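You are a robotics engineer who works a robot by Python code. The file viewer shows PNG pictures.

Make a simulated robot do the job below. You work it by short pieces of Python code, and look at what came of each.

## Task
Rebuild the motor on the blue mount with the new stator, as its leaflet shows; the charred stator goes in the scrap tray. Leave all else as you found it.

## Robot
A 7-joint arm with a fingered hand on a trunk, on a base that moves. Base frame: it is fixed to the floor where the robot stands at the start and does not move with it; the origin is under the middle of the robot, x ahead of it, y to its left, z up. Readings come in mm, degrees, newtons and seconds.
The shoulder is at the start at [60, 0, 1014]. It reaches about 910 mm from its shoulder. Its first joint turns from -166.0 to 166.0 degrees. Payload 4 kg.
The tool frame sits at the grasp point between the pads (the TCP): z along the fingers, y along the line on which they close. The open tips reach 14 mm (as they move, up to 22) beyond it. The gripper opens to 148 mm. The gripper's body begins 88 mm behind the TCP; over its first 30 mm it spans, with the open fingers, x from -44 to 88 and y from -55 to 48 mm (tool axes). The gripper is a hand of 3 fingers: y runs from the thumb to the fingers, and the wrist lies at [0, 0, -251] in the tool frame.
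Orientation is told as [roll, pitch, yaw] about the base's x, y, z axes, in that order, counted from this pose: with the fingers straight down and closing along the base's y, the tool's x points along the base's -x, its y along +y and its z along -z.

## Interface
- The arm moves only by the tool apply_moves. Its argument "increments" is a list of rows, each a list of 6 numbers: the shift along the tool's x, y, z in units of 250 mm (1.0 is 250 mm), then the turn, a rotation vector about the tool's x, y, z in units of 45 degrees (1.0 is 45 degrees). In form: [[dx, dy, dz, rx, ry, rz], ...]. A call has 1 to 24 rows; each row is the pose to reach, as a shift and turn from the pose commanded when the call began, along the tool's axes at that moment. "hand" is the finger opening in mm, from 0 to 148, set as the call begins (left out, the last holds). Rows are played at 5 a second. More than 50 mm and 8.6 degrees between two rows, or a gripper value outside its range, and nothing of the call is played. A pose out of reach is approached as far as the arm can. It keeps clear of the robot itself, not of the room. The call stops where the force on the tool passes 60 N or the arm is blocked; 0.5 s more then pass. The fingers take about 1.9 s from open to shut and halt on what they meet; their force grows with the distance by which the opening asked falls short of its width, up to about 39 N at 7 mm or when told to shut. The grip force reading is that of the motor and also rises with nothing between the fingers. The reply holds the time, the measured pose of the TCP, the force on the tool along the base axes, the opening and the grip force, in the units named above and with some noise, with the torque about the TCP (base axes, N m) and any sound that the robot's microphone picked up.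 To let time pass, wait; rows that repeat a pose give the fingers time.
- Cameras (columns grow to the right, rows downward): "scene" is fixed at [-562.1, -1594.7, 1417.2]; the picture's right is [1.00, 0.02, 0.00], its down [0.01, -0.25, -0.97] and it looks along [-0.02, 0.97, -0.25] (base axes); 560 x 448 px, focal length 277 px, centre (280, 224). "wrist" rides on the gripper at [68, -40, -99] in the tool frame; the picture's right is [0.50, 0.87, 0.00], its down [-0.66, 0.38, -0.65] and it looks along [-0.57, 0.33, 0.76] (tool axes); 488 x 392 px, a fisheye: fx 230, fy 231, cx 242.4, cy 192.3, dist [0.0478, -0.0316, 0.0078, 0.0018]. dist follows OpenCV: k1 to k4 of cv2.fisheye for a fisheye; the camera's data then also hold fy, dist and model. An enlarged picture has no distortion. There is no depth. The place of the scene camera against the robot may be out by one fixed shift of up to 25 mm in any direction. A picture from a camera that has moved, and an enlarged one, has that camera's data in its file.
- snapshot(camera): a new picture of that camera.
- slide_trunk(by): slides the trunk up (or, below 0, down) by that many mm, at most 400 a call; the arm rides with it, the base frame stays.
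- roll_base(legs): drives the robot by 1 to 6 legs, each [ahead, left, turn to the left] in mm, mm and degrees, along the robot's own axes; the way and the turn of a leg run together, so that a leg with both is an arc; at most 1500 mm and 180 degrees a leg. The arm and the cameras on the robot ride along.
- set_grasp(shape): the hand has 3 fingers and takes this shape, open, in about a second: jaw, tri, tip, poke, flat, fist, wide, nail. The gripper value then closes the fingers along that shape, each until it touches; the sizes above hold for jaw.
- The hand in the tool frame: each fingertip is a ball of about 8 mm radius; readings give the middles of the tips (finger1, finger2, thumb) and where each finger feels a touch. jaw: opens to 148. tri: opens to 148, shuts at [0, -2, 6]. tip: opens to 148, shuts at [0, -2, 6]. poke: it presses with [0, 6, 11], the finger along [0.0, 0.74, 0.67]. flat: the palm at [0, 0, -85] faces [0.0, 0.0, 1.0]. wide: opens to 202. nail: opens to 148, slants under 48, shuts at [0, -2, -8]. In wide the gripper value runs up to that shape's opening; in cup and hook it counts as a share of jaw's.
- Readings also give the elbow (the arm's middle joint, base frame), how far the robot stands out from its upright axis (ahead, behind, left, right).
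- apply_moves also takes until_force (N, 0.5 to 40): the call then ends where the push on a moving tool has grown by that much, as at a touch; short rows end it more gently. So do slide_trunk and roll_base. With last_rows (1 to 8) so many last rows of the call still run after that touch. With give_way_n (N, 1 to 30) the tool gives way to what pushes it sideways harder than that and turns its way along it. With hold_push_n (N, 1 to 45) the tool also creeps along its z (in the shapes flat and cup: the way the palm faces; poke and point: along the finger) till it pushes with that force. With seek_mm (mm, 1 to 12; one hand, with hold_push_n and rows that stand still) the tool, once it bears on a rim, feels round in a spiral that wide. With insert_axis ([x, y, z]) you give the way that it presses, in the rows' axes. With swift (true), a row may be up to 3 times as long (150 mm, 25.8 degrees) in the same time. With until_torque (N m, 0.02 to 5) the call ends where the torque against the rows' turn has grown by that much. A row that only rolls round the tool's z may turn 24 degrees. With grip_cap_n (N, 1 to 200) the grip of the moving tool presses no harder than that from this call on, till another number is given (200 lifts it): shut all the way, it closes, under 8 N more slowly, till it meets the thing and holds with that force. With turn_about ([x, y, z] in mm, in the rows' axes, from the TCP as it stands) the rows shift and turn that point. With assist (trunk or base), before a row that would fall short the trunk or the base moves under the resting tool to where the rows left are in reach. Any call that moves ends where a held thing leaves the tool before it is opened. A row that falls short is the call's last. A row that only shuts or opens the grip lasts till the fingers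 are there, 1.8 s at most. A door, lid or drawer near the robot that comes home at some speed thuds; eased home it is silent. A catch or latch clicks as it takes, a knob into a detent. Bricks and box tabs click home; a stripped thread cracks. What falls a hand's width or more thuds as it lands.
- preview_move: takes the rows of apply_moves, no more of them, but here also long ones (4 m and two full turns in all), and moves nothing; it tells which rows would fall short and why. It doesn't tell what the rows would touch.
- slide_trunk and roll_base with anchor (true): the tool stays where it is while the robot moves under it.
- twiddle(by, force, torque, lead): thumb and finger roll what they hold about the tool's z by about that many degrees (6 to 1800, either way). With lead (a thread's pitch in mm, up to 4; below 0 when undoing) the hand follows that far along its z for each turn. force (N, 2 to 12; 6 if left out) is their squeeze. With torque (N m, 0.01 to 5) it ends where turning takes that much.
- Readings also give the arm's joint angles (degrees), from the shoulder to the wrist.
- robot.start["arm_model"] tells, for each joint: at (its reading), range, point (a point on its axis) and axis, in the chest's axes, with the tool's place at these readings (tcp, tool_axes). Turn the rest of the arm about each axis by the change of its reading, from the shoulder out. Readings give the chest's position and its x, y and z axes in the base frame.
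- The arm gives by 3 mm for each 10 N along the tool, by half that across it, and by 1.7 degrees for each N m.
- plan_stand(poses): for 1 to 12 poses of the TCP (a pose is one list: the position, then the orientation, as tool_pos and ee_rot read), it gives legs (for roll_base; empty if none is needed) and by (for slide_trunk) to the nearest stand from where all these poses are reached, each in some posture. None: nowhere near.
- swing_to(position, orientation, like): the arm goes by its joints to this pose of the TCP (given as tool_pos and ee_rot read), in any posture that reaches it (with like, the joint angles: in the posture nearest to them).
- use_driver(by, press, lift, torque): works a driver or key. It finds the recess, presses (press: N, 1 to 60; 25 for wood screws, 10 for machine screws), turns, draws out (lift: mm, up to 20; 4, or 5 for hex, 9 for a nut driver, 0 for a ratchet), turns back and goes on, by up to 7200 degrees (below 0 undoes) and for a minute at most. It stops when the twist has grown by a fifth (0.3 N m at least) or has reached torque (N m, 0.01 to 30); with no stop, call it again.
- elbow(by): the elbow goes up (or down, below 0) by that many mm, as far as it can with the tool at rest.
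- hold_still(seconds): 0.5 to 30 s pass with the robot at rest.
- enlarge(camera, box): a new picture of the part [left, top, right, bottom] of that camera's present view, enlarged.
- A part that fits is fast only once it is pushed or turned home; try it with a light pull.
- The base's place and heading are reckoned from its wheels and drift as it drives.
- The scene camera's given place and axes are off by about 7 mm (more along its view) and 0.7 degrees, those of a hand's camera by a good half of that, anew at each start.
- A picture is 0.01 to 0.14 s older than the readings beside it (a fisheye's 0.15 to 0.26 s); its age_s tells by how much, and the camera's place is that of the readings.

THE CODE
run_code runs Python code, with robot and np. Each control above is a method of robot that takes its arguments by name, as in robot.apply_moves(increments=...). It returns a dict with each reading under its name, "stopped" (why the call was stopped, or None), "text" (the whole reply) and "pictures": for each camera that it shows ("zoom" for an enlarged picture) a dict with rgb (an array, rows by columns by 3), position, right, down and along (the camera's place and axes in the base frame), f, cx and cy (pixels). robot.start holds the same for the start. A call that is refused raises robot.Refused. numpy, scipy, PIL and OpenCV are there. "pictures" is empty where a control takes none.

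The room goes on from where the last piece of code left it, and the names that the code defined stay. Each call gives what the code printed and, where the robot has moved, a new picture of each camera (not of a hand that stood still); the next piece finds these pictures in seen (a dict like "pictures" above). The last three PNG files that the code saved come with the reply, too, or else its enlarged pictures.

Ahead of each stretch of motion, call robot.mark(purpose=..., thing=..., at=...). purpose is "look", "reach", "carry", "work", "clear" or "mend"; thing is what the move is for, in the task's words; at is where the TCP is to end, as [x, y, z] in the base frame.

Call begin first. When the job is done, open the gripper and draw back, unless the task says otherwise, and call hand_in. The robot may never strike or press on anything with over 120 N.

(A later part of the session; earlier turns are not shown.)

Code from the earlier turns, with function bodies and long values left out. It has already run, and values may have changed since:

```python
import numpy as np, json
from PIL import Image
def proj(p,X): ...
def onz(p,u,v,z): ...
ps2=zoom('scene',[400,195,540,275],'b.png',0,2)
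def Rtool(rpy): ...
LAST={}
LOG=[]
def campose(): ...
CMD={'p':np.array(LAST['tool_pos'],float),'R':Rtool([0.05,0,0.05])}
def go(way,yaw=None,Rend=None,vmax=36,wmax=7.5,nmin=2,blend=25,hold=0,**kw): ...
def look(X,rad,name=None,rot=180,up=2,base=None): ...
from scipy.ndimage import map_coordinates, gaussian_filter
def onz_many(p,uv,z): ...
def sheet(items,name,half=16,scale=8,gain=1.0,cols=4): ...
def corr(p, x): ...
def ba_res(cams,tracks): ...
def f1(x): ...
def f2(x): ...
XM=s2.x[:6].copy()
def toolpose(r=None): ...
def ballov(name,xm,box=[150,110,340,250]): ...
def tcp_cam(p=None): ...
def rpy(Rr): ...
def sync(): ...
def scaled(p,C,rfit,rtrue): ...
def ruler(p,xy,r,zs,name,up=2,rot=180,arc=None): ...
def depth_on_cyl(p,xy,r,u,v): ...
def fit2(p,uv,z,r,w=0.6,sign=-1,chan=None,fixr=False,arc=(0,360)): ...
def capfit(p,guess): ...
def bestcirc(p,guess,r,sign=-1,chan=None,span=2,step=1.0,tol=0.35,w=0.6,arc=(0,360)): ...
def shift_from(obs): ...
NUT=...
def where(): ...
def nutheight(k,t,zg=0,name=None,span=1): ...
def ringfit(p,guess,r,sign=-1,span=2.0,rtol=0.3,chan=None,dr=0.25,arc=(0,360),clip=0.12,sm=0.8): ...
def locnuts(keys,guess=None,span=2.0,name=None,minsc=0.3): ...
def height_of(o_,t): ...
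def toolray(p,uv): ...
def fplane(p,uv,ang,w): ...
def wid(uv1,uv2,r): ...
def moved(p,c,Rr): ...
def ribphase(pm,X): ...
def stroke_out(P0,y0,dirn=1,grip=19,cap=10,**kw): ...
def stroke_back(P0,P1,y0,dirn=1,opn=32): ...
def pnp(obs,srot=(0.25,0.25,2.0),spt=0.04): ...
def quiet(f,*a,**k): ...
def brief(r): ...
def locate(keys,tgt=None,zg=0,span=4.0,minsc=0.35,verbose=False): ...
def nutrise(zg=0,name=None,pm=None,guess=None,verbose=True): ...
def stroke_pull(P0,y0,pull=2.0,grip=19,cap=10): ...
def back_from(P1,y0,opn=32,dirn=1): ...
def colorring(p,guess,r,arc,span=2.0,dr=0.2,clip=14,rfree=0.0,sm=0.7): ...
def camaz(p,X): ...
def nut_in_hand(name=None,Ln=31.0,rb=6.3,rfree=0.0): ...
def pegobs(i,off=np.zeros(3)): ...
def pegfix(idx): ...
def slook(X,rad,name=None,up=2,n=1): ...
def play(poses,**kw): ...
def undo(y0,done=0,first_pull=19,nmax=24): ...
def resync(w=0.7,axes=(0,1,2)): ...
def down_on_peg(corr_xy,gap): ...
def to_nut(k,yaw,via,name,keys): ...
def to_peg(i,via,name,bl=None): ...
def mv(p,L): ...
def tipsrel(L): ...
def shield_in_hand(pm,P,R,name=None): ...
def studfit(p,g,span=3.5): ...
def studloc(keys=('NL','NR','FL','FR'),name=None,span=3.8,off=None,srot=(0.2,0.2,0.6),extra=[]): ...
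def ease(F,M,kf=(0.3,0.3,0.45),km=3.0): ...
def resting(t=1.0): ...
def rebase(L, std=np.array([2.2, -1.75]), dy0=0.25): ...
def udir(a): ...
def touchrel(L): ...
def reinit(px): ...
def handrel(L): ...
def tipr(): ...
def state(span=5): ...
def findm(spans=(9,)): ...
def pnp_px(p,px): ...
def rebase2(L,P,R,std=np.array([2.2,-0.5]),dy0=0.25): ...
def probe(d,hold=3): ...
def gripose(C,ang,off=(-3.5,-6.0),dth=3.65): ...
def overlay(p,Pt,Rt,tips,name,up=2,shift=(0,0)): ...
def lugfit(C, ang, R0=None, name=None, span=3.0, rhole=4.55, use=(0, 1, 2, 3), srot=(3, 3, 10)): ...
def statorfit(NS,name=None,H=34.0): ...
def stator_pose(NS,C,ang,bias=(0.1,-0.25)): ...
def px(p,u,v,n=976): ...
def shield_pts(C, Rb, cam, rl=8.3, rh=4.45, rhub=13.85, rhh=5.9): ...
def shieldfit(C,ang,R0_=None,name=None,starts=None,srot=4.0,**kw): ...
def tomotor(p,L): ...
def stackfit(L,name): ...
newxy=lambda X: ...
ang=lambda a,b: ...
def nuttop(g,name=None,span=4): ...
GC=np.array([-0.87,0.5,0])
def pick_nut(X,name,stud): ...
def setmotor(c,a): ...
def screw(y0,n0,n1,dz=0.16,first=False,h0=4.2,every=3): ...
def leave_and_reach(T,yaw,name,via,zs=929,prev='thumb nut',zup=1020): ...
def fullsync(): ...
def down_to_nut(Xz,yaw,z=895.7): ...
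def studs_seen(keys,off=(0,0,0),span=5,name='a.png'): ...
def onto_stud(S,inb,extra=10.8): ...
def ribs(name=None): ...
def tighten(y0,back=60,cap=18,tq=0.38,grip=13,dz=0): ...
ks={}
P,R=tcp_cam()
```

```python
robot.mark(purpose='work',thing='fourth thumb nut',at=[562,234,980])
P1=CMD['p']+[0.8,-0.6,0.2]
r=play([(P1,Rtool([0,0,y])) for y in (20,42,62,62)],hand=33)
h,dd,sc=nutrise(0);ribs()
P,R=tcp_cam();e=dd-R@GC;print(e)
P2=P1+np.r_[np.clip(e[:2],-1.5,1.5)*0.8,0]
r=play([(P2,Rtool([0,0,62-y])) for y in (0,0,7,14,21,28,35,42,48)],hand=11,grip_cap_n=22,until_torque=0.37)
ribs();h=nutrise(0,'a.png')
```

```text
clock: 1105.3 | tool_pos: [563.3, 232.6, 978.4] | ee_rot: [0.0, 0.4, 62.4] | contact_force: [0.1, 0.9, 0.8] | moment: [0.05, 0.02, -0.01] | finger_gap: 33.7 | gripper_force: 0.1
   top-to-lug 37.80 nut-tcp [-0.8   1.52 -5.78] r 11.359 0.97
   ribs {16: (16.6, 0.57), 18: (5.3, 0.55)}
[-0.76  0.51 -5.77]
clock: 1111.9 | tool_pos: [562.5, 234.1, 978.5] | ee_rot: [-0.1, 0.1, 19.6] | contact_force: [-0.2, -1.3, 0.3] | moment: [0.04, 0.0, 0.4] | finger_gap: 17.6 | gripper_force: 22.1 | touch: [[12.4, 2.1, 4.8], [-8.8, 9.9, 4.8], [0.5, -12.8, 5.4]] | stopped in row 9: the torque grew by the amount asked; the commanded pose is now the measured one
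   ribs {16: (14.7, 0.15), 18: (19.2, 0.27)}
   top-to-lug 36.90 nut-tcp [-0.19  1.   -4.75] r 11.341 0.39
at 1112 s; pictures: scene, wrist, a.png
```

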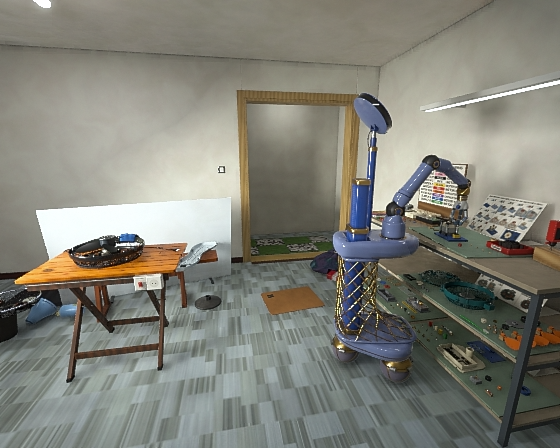

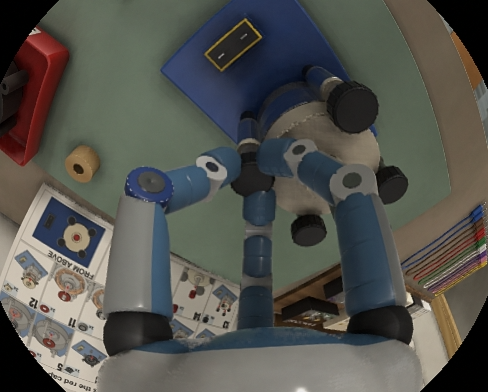

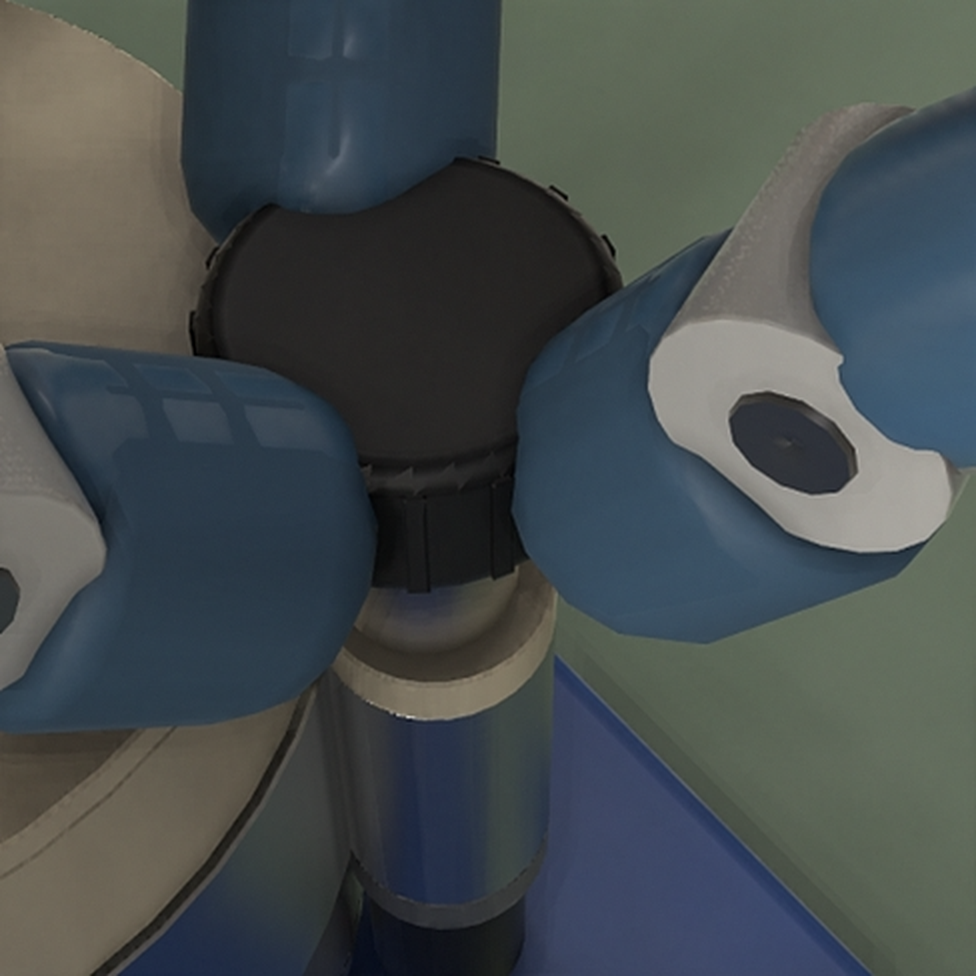

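```python
fullsync()
P0=CMD['p'].copy();Rn=CMD['R'].copy()
robot.mark(purpose='clear',thing='fourth thumb nut',at=[float(P0[0]),float(P0[1]),1020])
r=play([(P0,Rn)]*2+[(np.r_[P0[:2],P0[2]+f*(1020-P0[2])],Rn) for f in (0.2,0.65,1)],hand=37)
if not r['stopped']:
    T=[489,64]
    robot.mark(purpose='reach',thing='red cap',at=[489,64,885])
    r=go([[535,150,1015],[*T,975],[*T,915]],yaw=-5,vmax=38,blend=[45,30],hold=1,hand=31);where()
    p=look([*T,880],40,'a.png')
```

```text
clock: 1114.1 | tool_pos: [562.1, 233.7, 1021.1] | ee_rot: [-0.2, 0.1, 18.9] | contact_force: [0.8, -0.2, 0.0] | moment: [0.0, 0.03, 0.0] | finger_gap: 39.5 | gripper_force: 0.2
clock: 1116.6 | tool_pos: [489.3, 63.3, 915.2] | ee_rot: [-0.2, 0.3, -5.1] | contact_force: [0.3, -0.5, -0.5] | moment: [-0.02, 0.06, 0.0] | finger_gap: 30.4 | gripper_force: 0.0
   tcp(cam) [489.13  63.58 915.03] [-0.17  0.22 -5.04] cmd [489.  64. 915.] [ 0.  0. -5.] tips [[20.1, 11.7, 6.1], [-20.3, 11.5, 6.5], [-0.2, -22.8, 5.5]]
at 1117 s; pictures: scene, wrist, a.png
```

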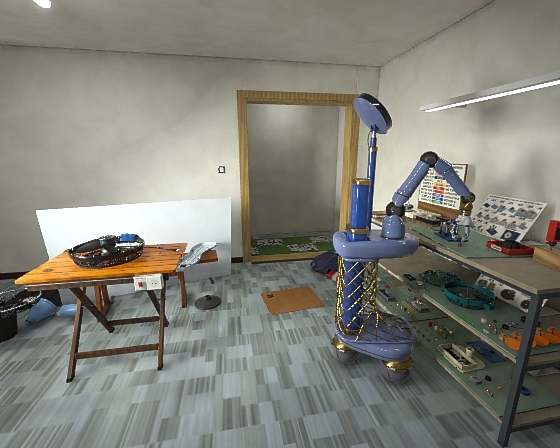

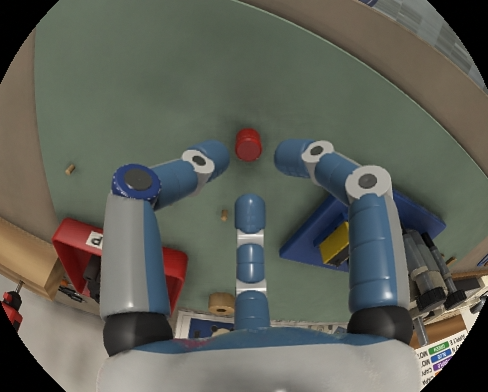

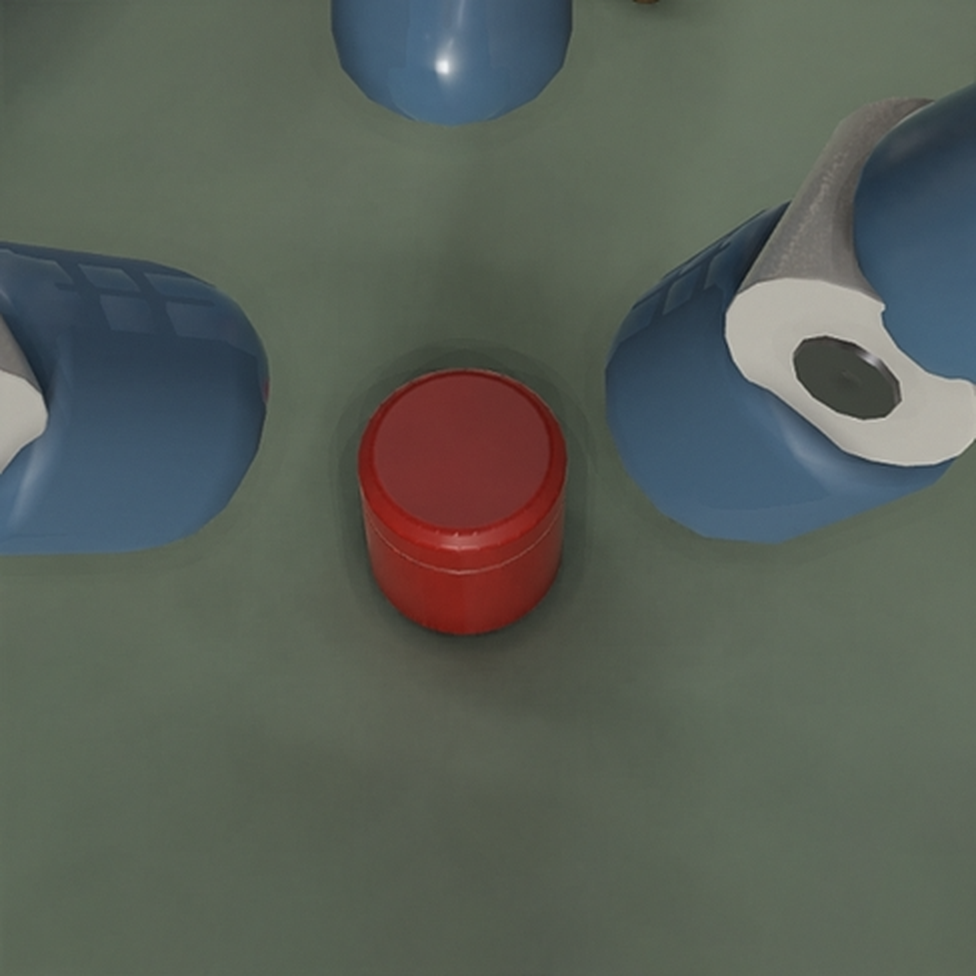

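```python
def captop(g,name=None,span=3):
    P,R=tcp_cam();g=np.array(g,float);pm=corr(look(g-[0,0,5],17),XM)
    b=colorring(pm,g,7.4,(0,354),span=span,dr=0.25,clip=10);b=colorring(pm,b[0],7.4,(0,354),span=0.3,dr=0.2,clip=10,rfree=0.2)
    az=camaz(pm,b[0]);c=colorring(pm,b[0]-[0,0,16.4],8.5,(az-75,az+75),span=2,rfree=0.15)
    print('   cap top',b,'foot',c,'in tool',R.T@(b[0]-P))
    if name: sheet([('top',pm,b[0],(b[1],8.6)),('foot',pm,c[0],c[1])],name,half=12,scale=18,gain=1.4)
    return b[0],b[1],pm
pm=corr(p,XM);g=onz(pm,*px(pm,463,451),882.5);print(g)
Xc,rc,pm=captop(g,'a.png')
print(capfit(pm,Xc))
```

```text
[486.6  61.4 882.5]
   cap top (array([486.65,  61.52, 882.5 ]), np.float64(7.431), np.float64(0.99)) foot (array([486.3 ,  61.38, 866.1 ]), np.float64(8.734), np.float64(0.99)) in tool [ 2.16 -2.17 32.54]
(array([486.47,  61.49, 882.5 ]), np.float64(7.514306756476719), np.float64(0.7555555555555556))
at 1117 s; pictures: a.png
```

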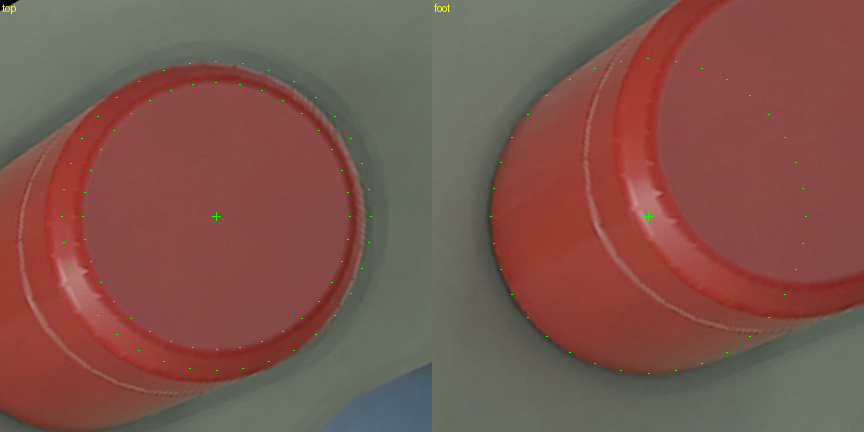

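```python
P,R=tcp_cam();tgt=np.array([486.9,61.65,883.6])-R@GC
Pc=CMD['p']+(tgt-P)
r=go([[Pc[0],Pc[1],CMD['p'][2]-9],Pc],vmax=9,blend=4,hold=1,until_force=3);where()
Xc,rc,pm=captop([486.9,61.65,881.8],'a.png',span=2)
X=scaled(pm,Xc,rc,7.47);P,R=tcp_cam();print(X,R.T@(X-P))
```

```text
clock: 1118.5 | tool_pos: [486.2, 61.3, 883.7] | ee_rot: [-0.2, 0.2, -5.1] | contact_force: [0.5, 0.4, 0.7] | moment: [-0.02, -0.02, -0.01] | finger_gap: 30.4 | gripper_force: 0.0
   tcp(cam) [484.34  59.95 885.49] [-0.14  0.27 -5.04] cmd [485.86  61.65 883.57] [ 0.  0. -5.] tips [[20.1, 11.7, 6.1], [-20.3, 11.5, 6.5], [-0.2, -22.8, 5.5]]
   cap top (array([487.12,  61.4 , 881.8 ]), np.float64(7.599), np.float64(0.98)) foot (array([486.6 ,  61.14, 865.4 ]), np.float64(8.925), np.float64(0.99)) in tool [-2.67  1.7   3.67]
[485.89  60.72 883.53] [-1.49  0.92  1.94]
at 1119 s; pictures: scene, wrist, a.png
```

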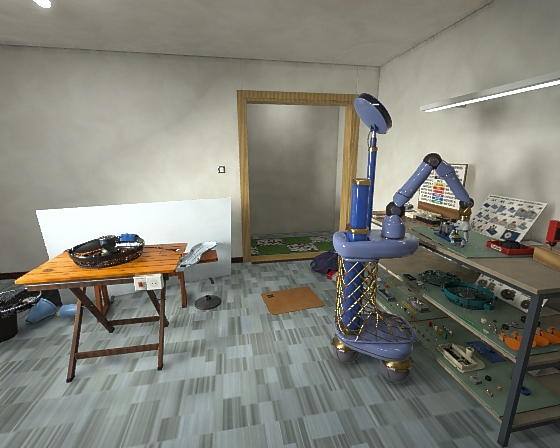

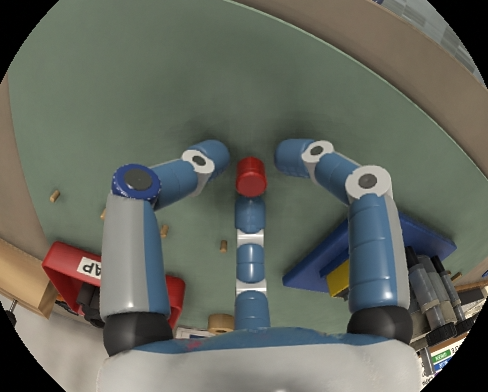

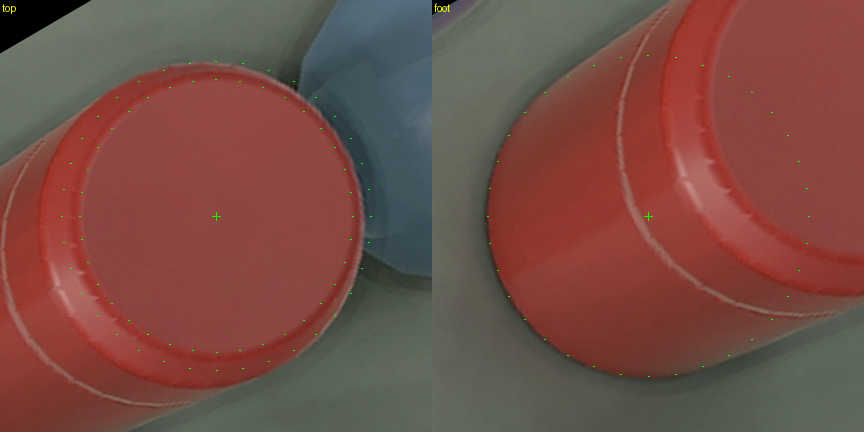

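```python
P0=CMD['p']+R@np.array([-0.55,0.35,0.7]);Rn=CMD['R'].copy()
r=play([(P0,Rn)]*3,hand=10,grip_cap_n=9)
ok=not r['stopped'] and 12<r['finger_gap']<20
if ok:
    robot.mark(purpose='carry',thing='red cap',at=[528,268,1006])
    r=play([(P0+[0,0,z],Rn) for z in (4,12,24)])
    ok=not r['stopped'] and 12<r['finger_gap']<20
if ok:
    T=[528.0,267.6]
    r=go([[*CMD['p'][:2],985],[512,190,1042],[*T,1042]],yaw=-5,vmax=34,blend=[45,40],hold=1);where()
    p=look([*T,1000],60,'b.png')
    P,R=tcp_cam();Xc,rc,pm=captop(P+R@[-0.9,0.5,1.2],'a.png',span=2)
    X=scaled(pm,Xc,rc,7.47);print(X,R.T@(X-P))
```

```text
clock: 1119.8 | tool_pos: [485.9, 61.4, 884.4] | ee_rot: [-0.2, 0.2, -5.1] | contact_force: [0.4, 0.0, 0.1] | mean force: [0.24, -0.07, 0.12] | moment: [0.0, -0.03, -0.01] | finger_gap: 16.0 | gripper_force: 8.8 | touch: [[8.2, 4.1, 4.4], [-7.5, 4.5, 4.7], [-0.5, -8.7, 4.9]]
clock: 1120.9 | tool_pos: [485.8, 62.8, 908.8] | ee_rot: [-0.2, 0.2, -5.1] | contact_force: [-0.6, -1.4, -0.2] | moment: [0.01, 0.03, 0.0] | finger_gap: 15.9 | gripper_force: 8.6 | touch: [[8.3, 3.7, 5.1], [-8.5, 4.5, 5.4], [-0.9, -9.0, 5.2]]
clock: 1123.5 | tool_pos: [528.7, 267.0, 1041.8] | ee_rot: [-0.3, 0.3, -5.1] | contact_force: [-0.4, 0.6, 0.3] | moment: [0.0, -0.01, -0.01] | finger_gap: 16.9 | gripper_force: 9.4 | touch: [[6.7, 4.4, 4.6], [-8.0, 4.3, 4.5], [-1.2, -9.0, 4.1]]
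   tcp(cam) [ 526.61  267.2  1041.79] [-0.25  0.2  -5.  ] cmd [ 528.   267.6 1042. ] [ 0.  0. -5.] tips [[12.6, 6.0, 5.1], [-12.3, 7.6, 5.9], [0.1, -14.6, 5.1]]
   cap top (array([ 528.07,  267.22, 1040.58]), np.float64(7.71), np.float64(0.99)) foot (array([ 526.95,  266.38, 1024.18]), np.float64(7.928), np.float64(0.64)) in tool [-1.46  0.16  1.2 ]
[ 525.85  266.03 1043.69] [ 0.65 -1.24 -1.89]
at 1123 s; pictures: scene, wrist, b.png, a.png
```

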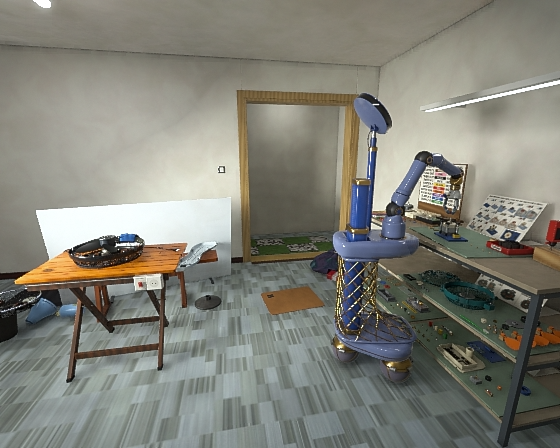

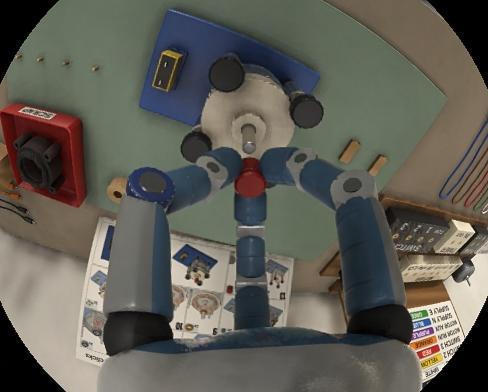

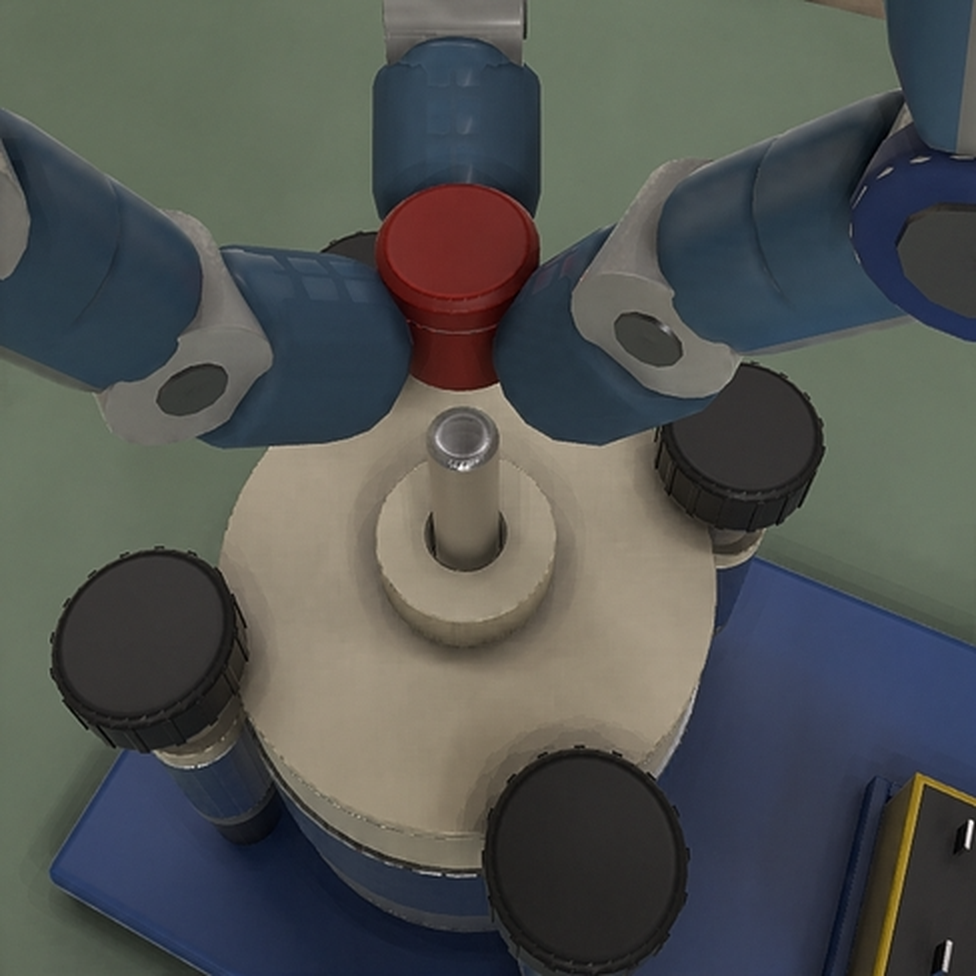

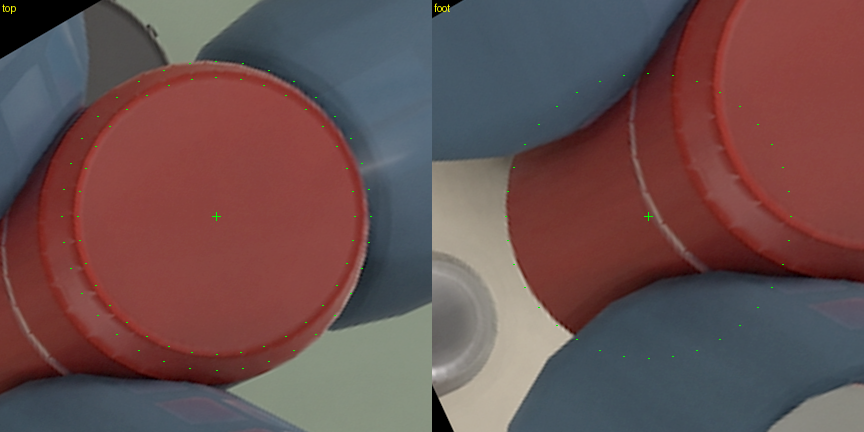

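```python
pm=corr(p,XM);it=[];pts={}
g=onz(pm,*px(pm,463,434),1000);q=corr(look(g,12),XM);b=colorring(q,g,3.9,(0,354),span=1.5,rfree=0.15);bo=colorring(q,b[0]-[0,0,1.1],5.0,(camaz(q,g)+90,camaz(q,g)+270),span=1,rfree=0.1);print('shaft',b,bo);it+=[('shaft',q,b[0],b[1]),('shaft',q,bo[0],bo[1])]
for k in ('NL','NR','FR'):
    g=NUT[k].copy();q=corr(look(g,22),XM);c=colorring(q,g,11.4,(0,354),span=4,dr=0.3,clip=10);pts[k]=c[0];print(k,c);it.append((k,q,c[0],11.4))
sheet(it,'a.png',half=14,scale=10,gain=1.5,cols=3)
print([round(float(np.linalg.norm(pts[a]-pts[b_])),2) for a,b_ in (('NL','NR'),('NR','FR'),('NL','FR'))],(pts['NL']+pts['FR'])/2)
P,R=tcp_cam();print(P+R@[-1.4,0.3,17.3])
```

```text
shaft (array([ 527.48,  267.08, 1000.  ]), np.float64(4.09), np.float64(0.93)) (array([527.  , 267.22, 998.9 ]), np.float64(5.02), np.float64(1.0))
NL (array([492.29, 301.75, 974.3 ]), np.float64(11.4), np.float64(1.0))
NR (array([492.48, 233.61, 974.3 ]), np.float64(11.4), np.float64(0.96))
FR (array([560.43, 233.95, 974.3 ]), np.float64(11.4), np.float64(0.8))
[68.14, 67.95, 96.13] [526.36 267.85 974.3 ]
[ 527.96  267.31 1024.48]
at 1123 s; pictures: a.png
```

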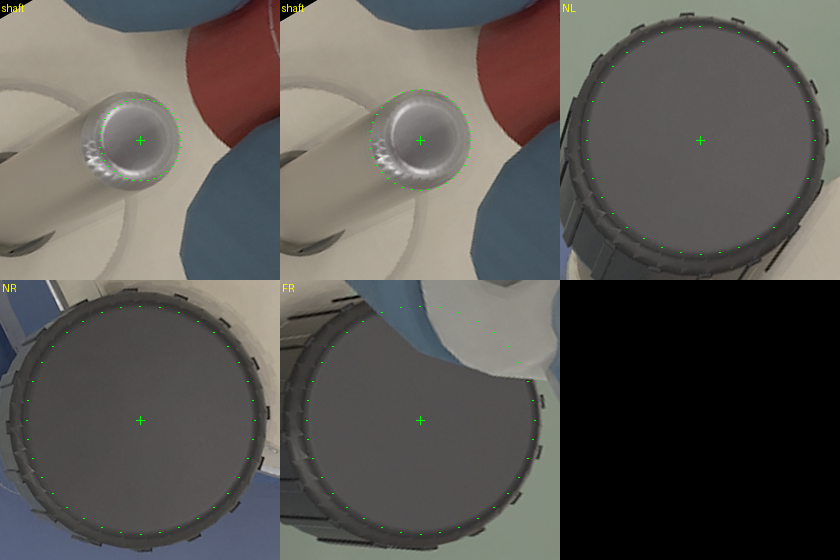

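```python
P0=CMD['p'].copy();Rn=CMD['R'].copy();d=np.array([-0.8,-0.1,0]);z0=tcp_cam()[0][2]
r=play([(P0+0.7*d-[0,0,5],Rn)]+[(P0+d-[0,0,z],Rn) for z in (11,17,22,25,28,31,34,36.5,38)],until_force=4)
where();print('down',z0-tcp_cam()[0][2]);print(r['text'].split('\n')[-2:])
p=look([527,267,995],30,'a.png')
sp=slook([528,268,995],35,'b.png',n=2)
```

```text
clock: 1126.0 | tool_pos: [527.7, 267.2, 1005.3] | ee_rot: [-0.2, 0.2, -5.1] | contact_force: [-0.2, 0.5, 3.8] | moment: [-0.01, -0.01, -0.01] | finger_gap: 17.3 | gripper_force: 8.7 | touch: [[7.4, 4.0, 4.9], [-8.1, 3.9, 3.3], [-1.1, -9.2, 3.6]]
   tcp(cam) [ 526.89  266.07 1005.31] [-0.17  0.15 -4.96] cmd [ 527.2  267.5 1004. ] [ 0.  0. -5.] tips [[12.6, 6.0, 5.1], [-12.3, 7.6, 5.9], [0.1, -14.6, 5.1]]
down 36.483726627084366
['chest position: [38.5, 118.3, 1081.9]', 'chest axes: [[1.0, 0.0028, 0.0002], [-0.0028, 1.0, 0.0], [-0.0002, 0.0, 1.0]]']
at 1126 s; pictures: scene, wrist, a.png, b.png
```

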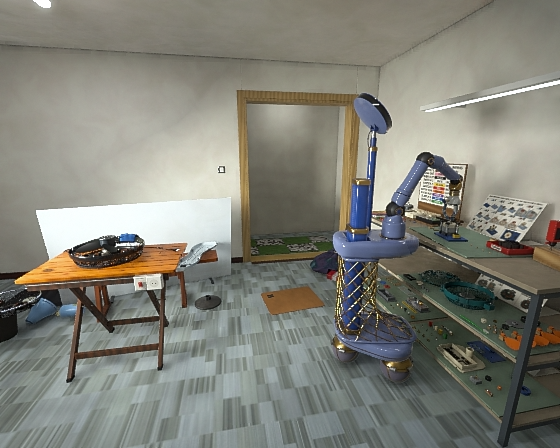

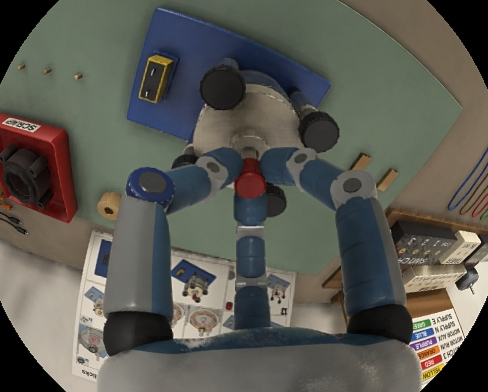

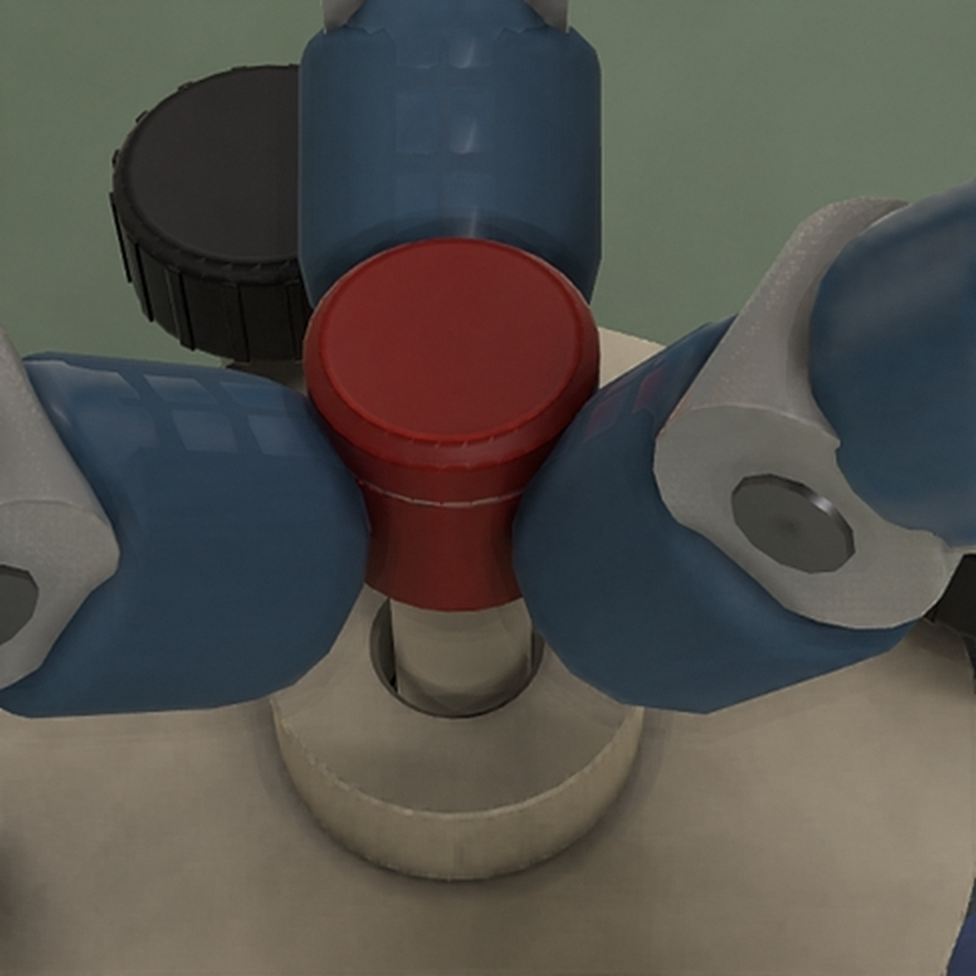

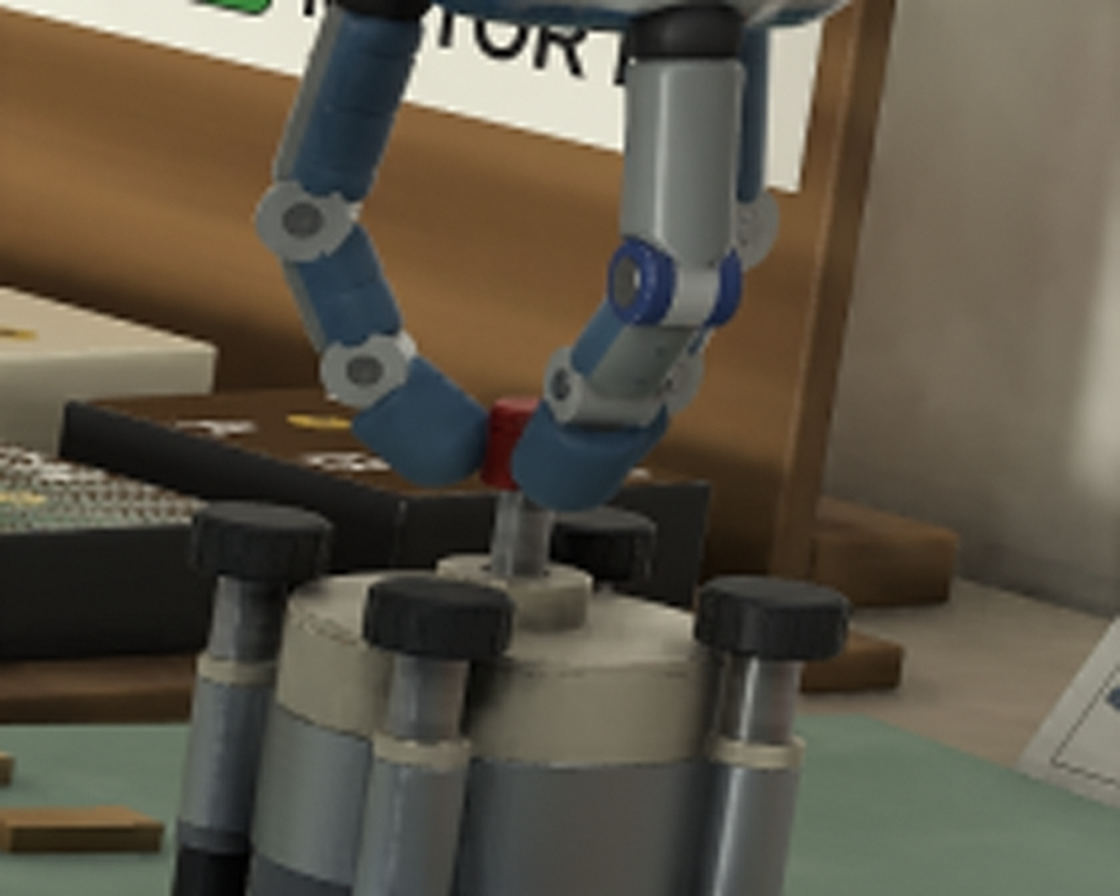

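```python
robot.mark(purpose='work',thing='red cap',at=[527,267,1003])
P0=CMD['p'].copy()
r=play([(P0-[0,0,z],Rn) for z in (1.5,3,4.5,6,7)],until_force=16,grip_cap_n=13,hand=8)
where();print(r['text'])
P,R=tcp_cam();Xc,rc,pm=captop([527.1,267,1005],'a.png',span=2)
```

```text
clock: 1127.4 | tool_pos: [528.4, 268.1, 1003.3] | ee_rot: [-0.2, 0.1, -4.9] | contact_force: [-0.3, 0.8, 12.4] | moment: [-0.04, 0.0, -0.03] | finger_gap: 17.8 | gripper_force: 12.9 | touch: [[7.0, 2.9, 3.4], [-7.3, 2.5, 3.7], [-1.2, -8.8, 4.7]] | heard: snap
   tcp(cam) [ 527.92  268.32 1002.13] [-0.12 -0.09 -4.96] cmd [527.2 267.5 997. ] [ 0.  0. -5.] tips [[12.1, 6.0, 4.0], [-12.6, 6.9, 3.4], [0.1, -14.6, 5.1]]
clock: 1127.4
tool_pos: [528.4, 268.1, 1003.3]
ee_rot: [-0.2, 0.1, -4.9]
contact_force: [-0.3, 0.8, 12.4]
moment: [-0.04, 0.0, -0.03]
finger_gap: 17.8
gripper_force: 12.9
shape: jaw
fingertips: [[12.1, 6.0, 4.0], [-12.6, 6.9, 3.4], [0.1, -14.6, 5.1]]
touch: [[7.0, 2.9, 3.4], [-7.3, 2.5, 3.7], [-1.2, -8.8, 4.7]]
joint angles: [-5.3, 22.2, 17.4, 98.5, -7.6, 60.6, -59.6]
elbow: [256.1, 146.1, 1382.6]
joints allow a turn about the tool's z of: [290.0, -150.0]
trunk travel left (down, up): [-518.0, 72.0]
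robot x, y, heading: [36.0, 116.8, 0.4]
stands out: [546.0, 328.0, 336.0, 301.0]
chest position: [38.6, 118.6, 1082.8]
chest axes: [[1.0, 0.0028, 0.0006], [-0.0028, 1.0, 0.0], [-0.0006, 0.0, 1.0]]
heard: snap
   cap top (array([ 528.16,  267.12, 1005.  ]), np.float64(7.547), np.float64(0.99)) foot (array([526.79, 266.51, 988.6 ]), np.float64(7.422), np.float64(0.6)) in tool [-0.35 -1.17 -2.87]
at 1127 s; pictures: scene, wrist, a.png
```

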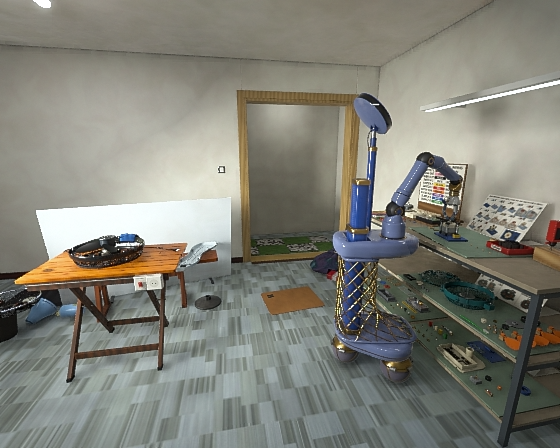

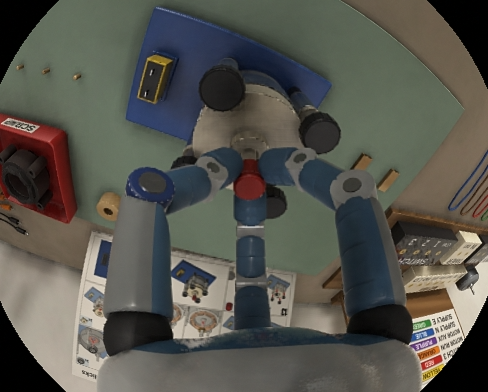

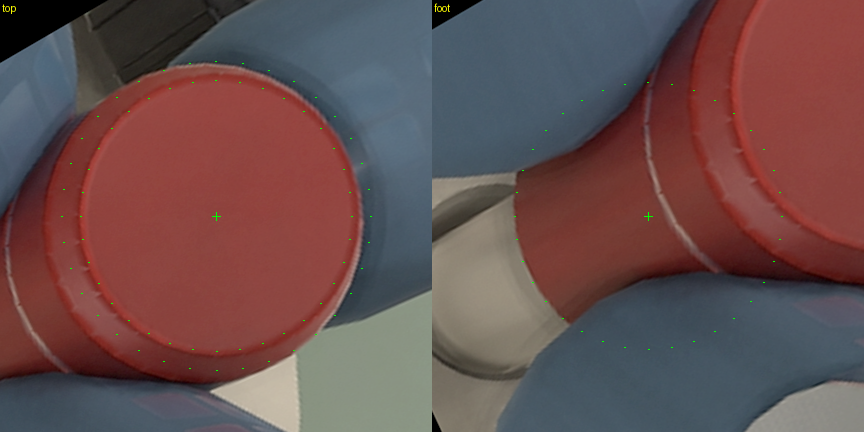

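```python
P0=CMD['p'].copy()
r=play([(P0+[0,0,z],Rn) for z in (2,4,5.6,5.6,5.6)])
fz=r['mean force'][2] if 'mean force' in r else r['contact_force'][2]
print(fz)
if fz>-1.8:
    dz=min((fz+2.4)*0.42,2.5);P1=CMD['p']+[0,0,dz]
    r=play([(P1,Rn)]*3)
where();Xc,rc,pm=captop([527.8,267,1005],'a.png',span=2)
```

```text
clock: 1128.4 | tool_pos: [528.1, 267.0, 1003.8] | ee_rot: [-0.2, 0.2, -4.9] | contact_force: [0.1, 0.2, 1.3] | mean force: [-0.03, 0.12, 1.78] | moment: [0.01, -0.02, 0.01] | finger_gap: 17.3 | gripper_force: 12.7 | touch: [[6.6, 2.7, 3.9], [-7.6, 3.0, 3.4], [-0.3, -9.1, 4.0]]
1.78
clock: 1129.1 | tool_pos: [528.2, 267.1, 1004.2] | ee_rot: [-0.2, 0.2, -4.9] | contact_force: [0.7, -0.1, -1.9] | mean force: [-0.03, 0.37, -1.02] | moment: [0.02, -0.02, 0.0] | finger_gap: 17.2 | gripper_force: 12.7 | touch: [[7.7, 2.1, 3.9], [-8.4, 2.4, 4.1], [-0.8, -8.7, 4.4]]
   tcp(cam) [ 527.47  266.37 1004.62] [-0.13  0.25 -5.03] cmd [ 527.2   267.5  1004.36] [ 0.  0. -5.] tips [[11.1, 7.0, 4.7], [-11.9, 7.2, 4.9], [0.1, -14.6, 5.1]]
   cap top (array([ 528.39,  265.49, 1005.  ]), np.float64(7.601), np.float64(0.99)) foot (array([527.69, 264.93, 988.6 ]), np.float64(8.274), np.float64(0.57)) in tool [-0.99 -0.8  -0.38]
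at 1129 s; pictures: scene, wrist, a.png
```

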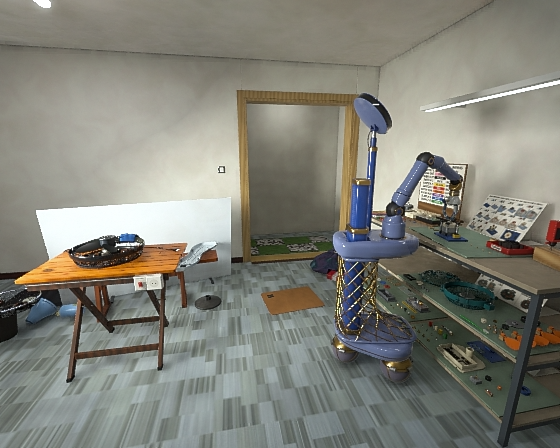

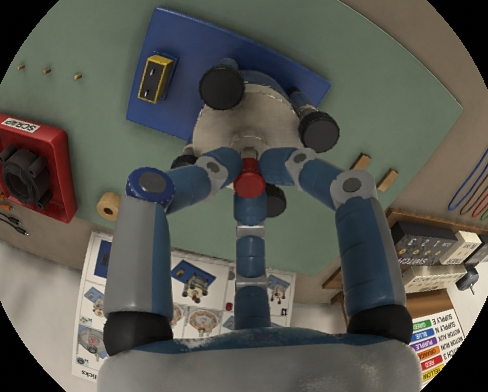

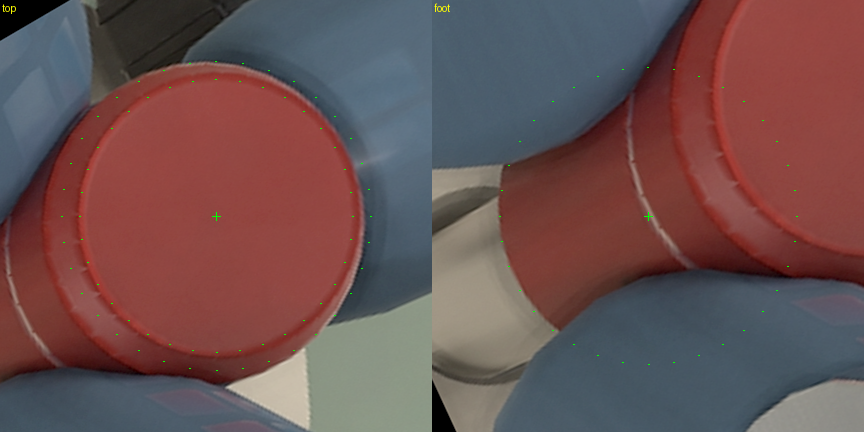

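```python
r=robot.hold_still(seconds=1.0);print(r['contact_force'],r.get('mean force'),r.get('heard'))
w=corr(campose(),XM)
p=look([520,470,868],75,'a.png')
for k in ('SC0','s0','s1','sA','sB','S2','ps2','pz','pb2'):
    v=globals()[k];print(k,v['f'],v['along'],v['cx'],v['cy'])
print(robot.start.keys(),{k:v['rgb'].shape for k,v in robot.start['pictures'].items()})
```

```text
[0.9, 0.2, -1.0] [0.14, 0.07, -1.36] None
SC0 277.4 [-0.03  0.97 -0.24] 280.0 224.0
s0 4437.8 [-0.03  0.97 -0.24] -2384.0 160.0
s1 4437.8 [-0.03  0.97 -0.24] -2456.0 144.0
sA 4437.8 [-0.03  0.97 -0.24] -2392.0 192.0
sB 4437.8 [-0.03  0.97 -0.24] -2456.0 144.0
S2 1109.5 [-0.03  0.97 -0.24] -480.0 180.0
ps2 1109.5 [-0.02  0.97 -0.25] -480.0 180.0
pz 1553.2 [-0.03  0.97 -0.24] -280.0 -593.6
pb2 839.6 [-0.03  0.97 -0.24] -264.9 -230.1
dict_keys(['stopped', 'text', 'clock', 'tool_pos', 'ee_rot', 'contact_force', 'moment', 'finger_gap', 'gripper_force', 'shape', 'fingertips', 'joint angles', 'elbow', 'trunk travel left (down, up)', 'robot x, y, heading', 'stands out', 'chest position', 'chest axes', 'pictures', 'arm_model']) {'scene': (448, 560, 3), 'wrist': (392, 488, 3)}
at 1130 s; pictures: scene, wrist, a.png
```

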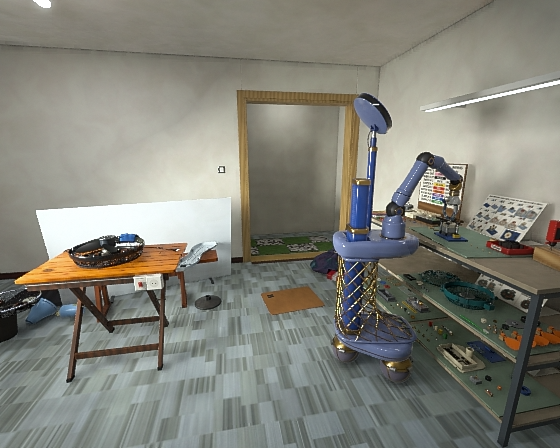

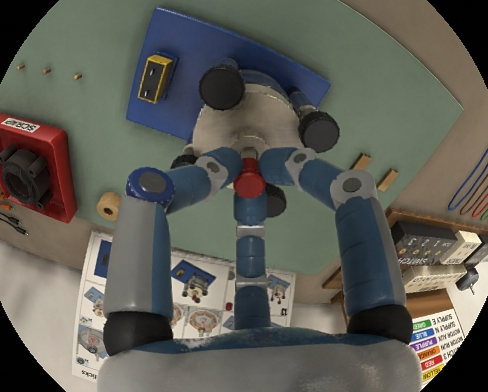

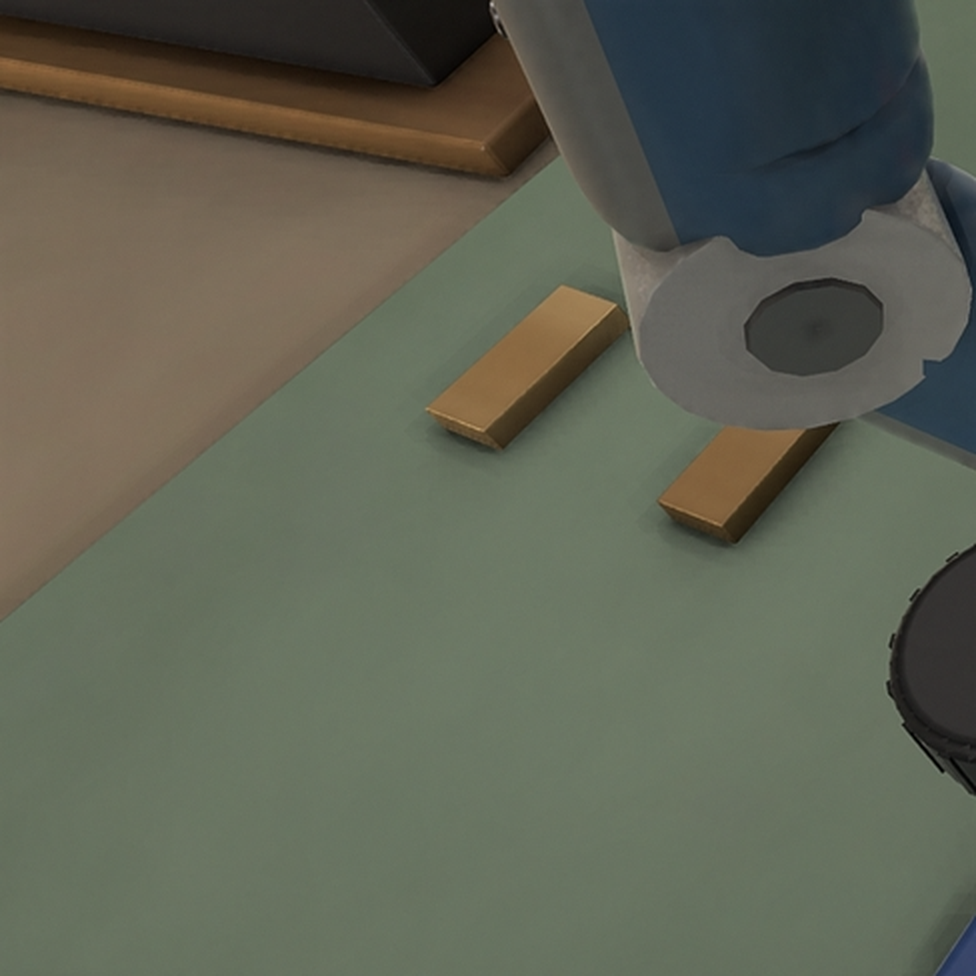

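```python
now=robot.enlarge(camera='scene',box=[400,179,540,291])['pictures']['zoom']
print(now['f'],now['cx'],now['cy'])
A=Image.fromarray(ps2['rgb']).resize((1120,896),Image.LANCZOS).crop((0,130,1120,680));B=Image.fromarray(now['rgb']).resize((1120,896),Image.LANCZOS).crop((0,130,1120,680))
W=Image.new('RGB',(1120,1100));W.paste(A,(0,0));W.paste(B,(0,550));W.save('a.png')
Image.blend(A,B,0.5).save('b.png')
```

```text
1109.5 -480.0 180.0
at 1130 s; pictures: a.png, b.png
```

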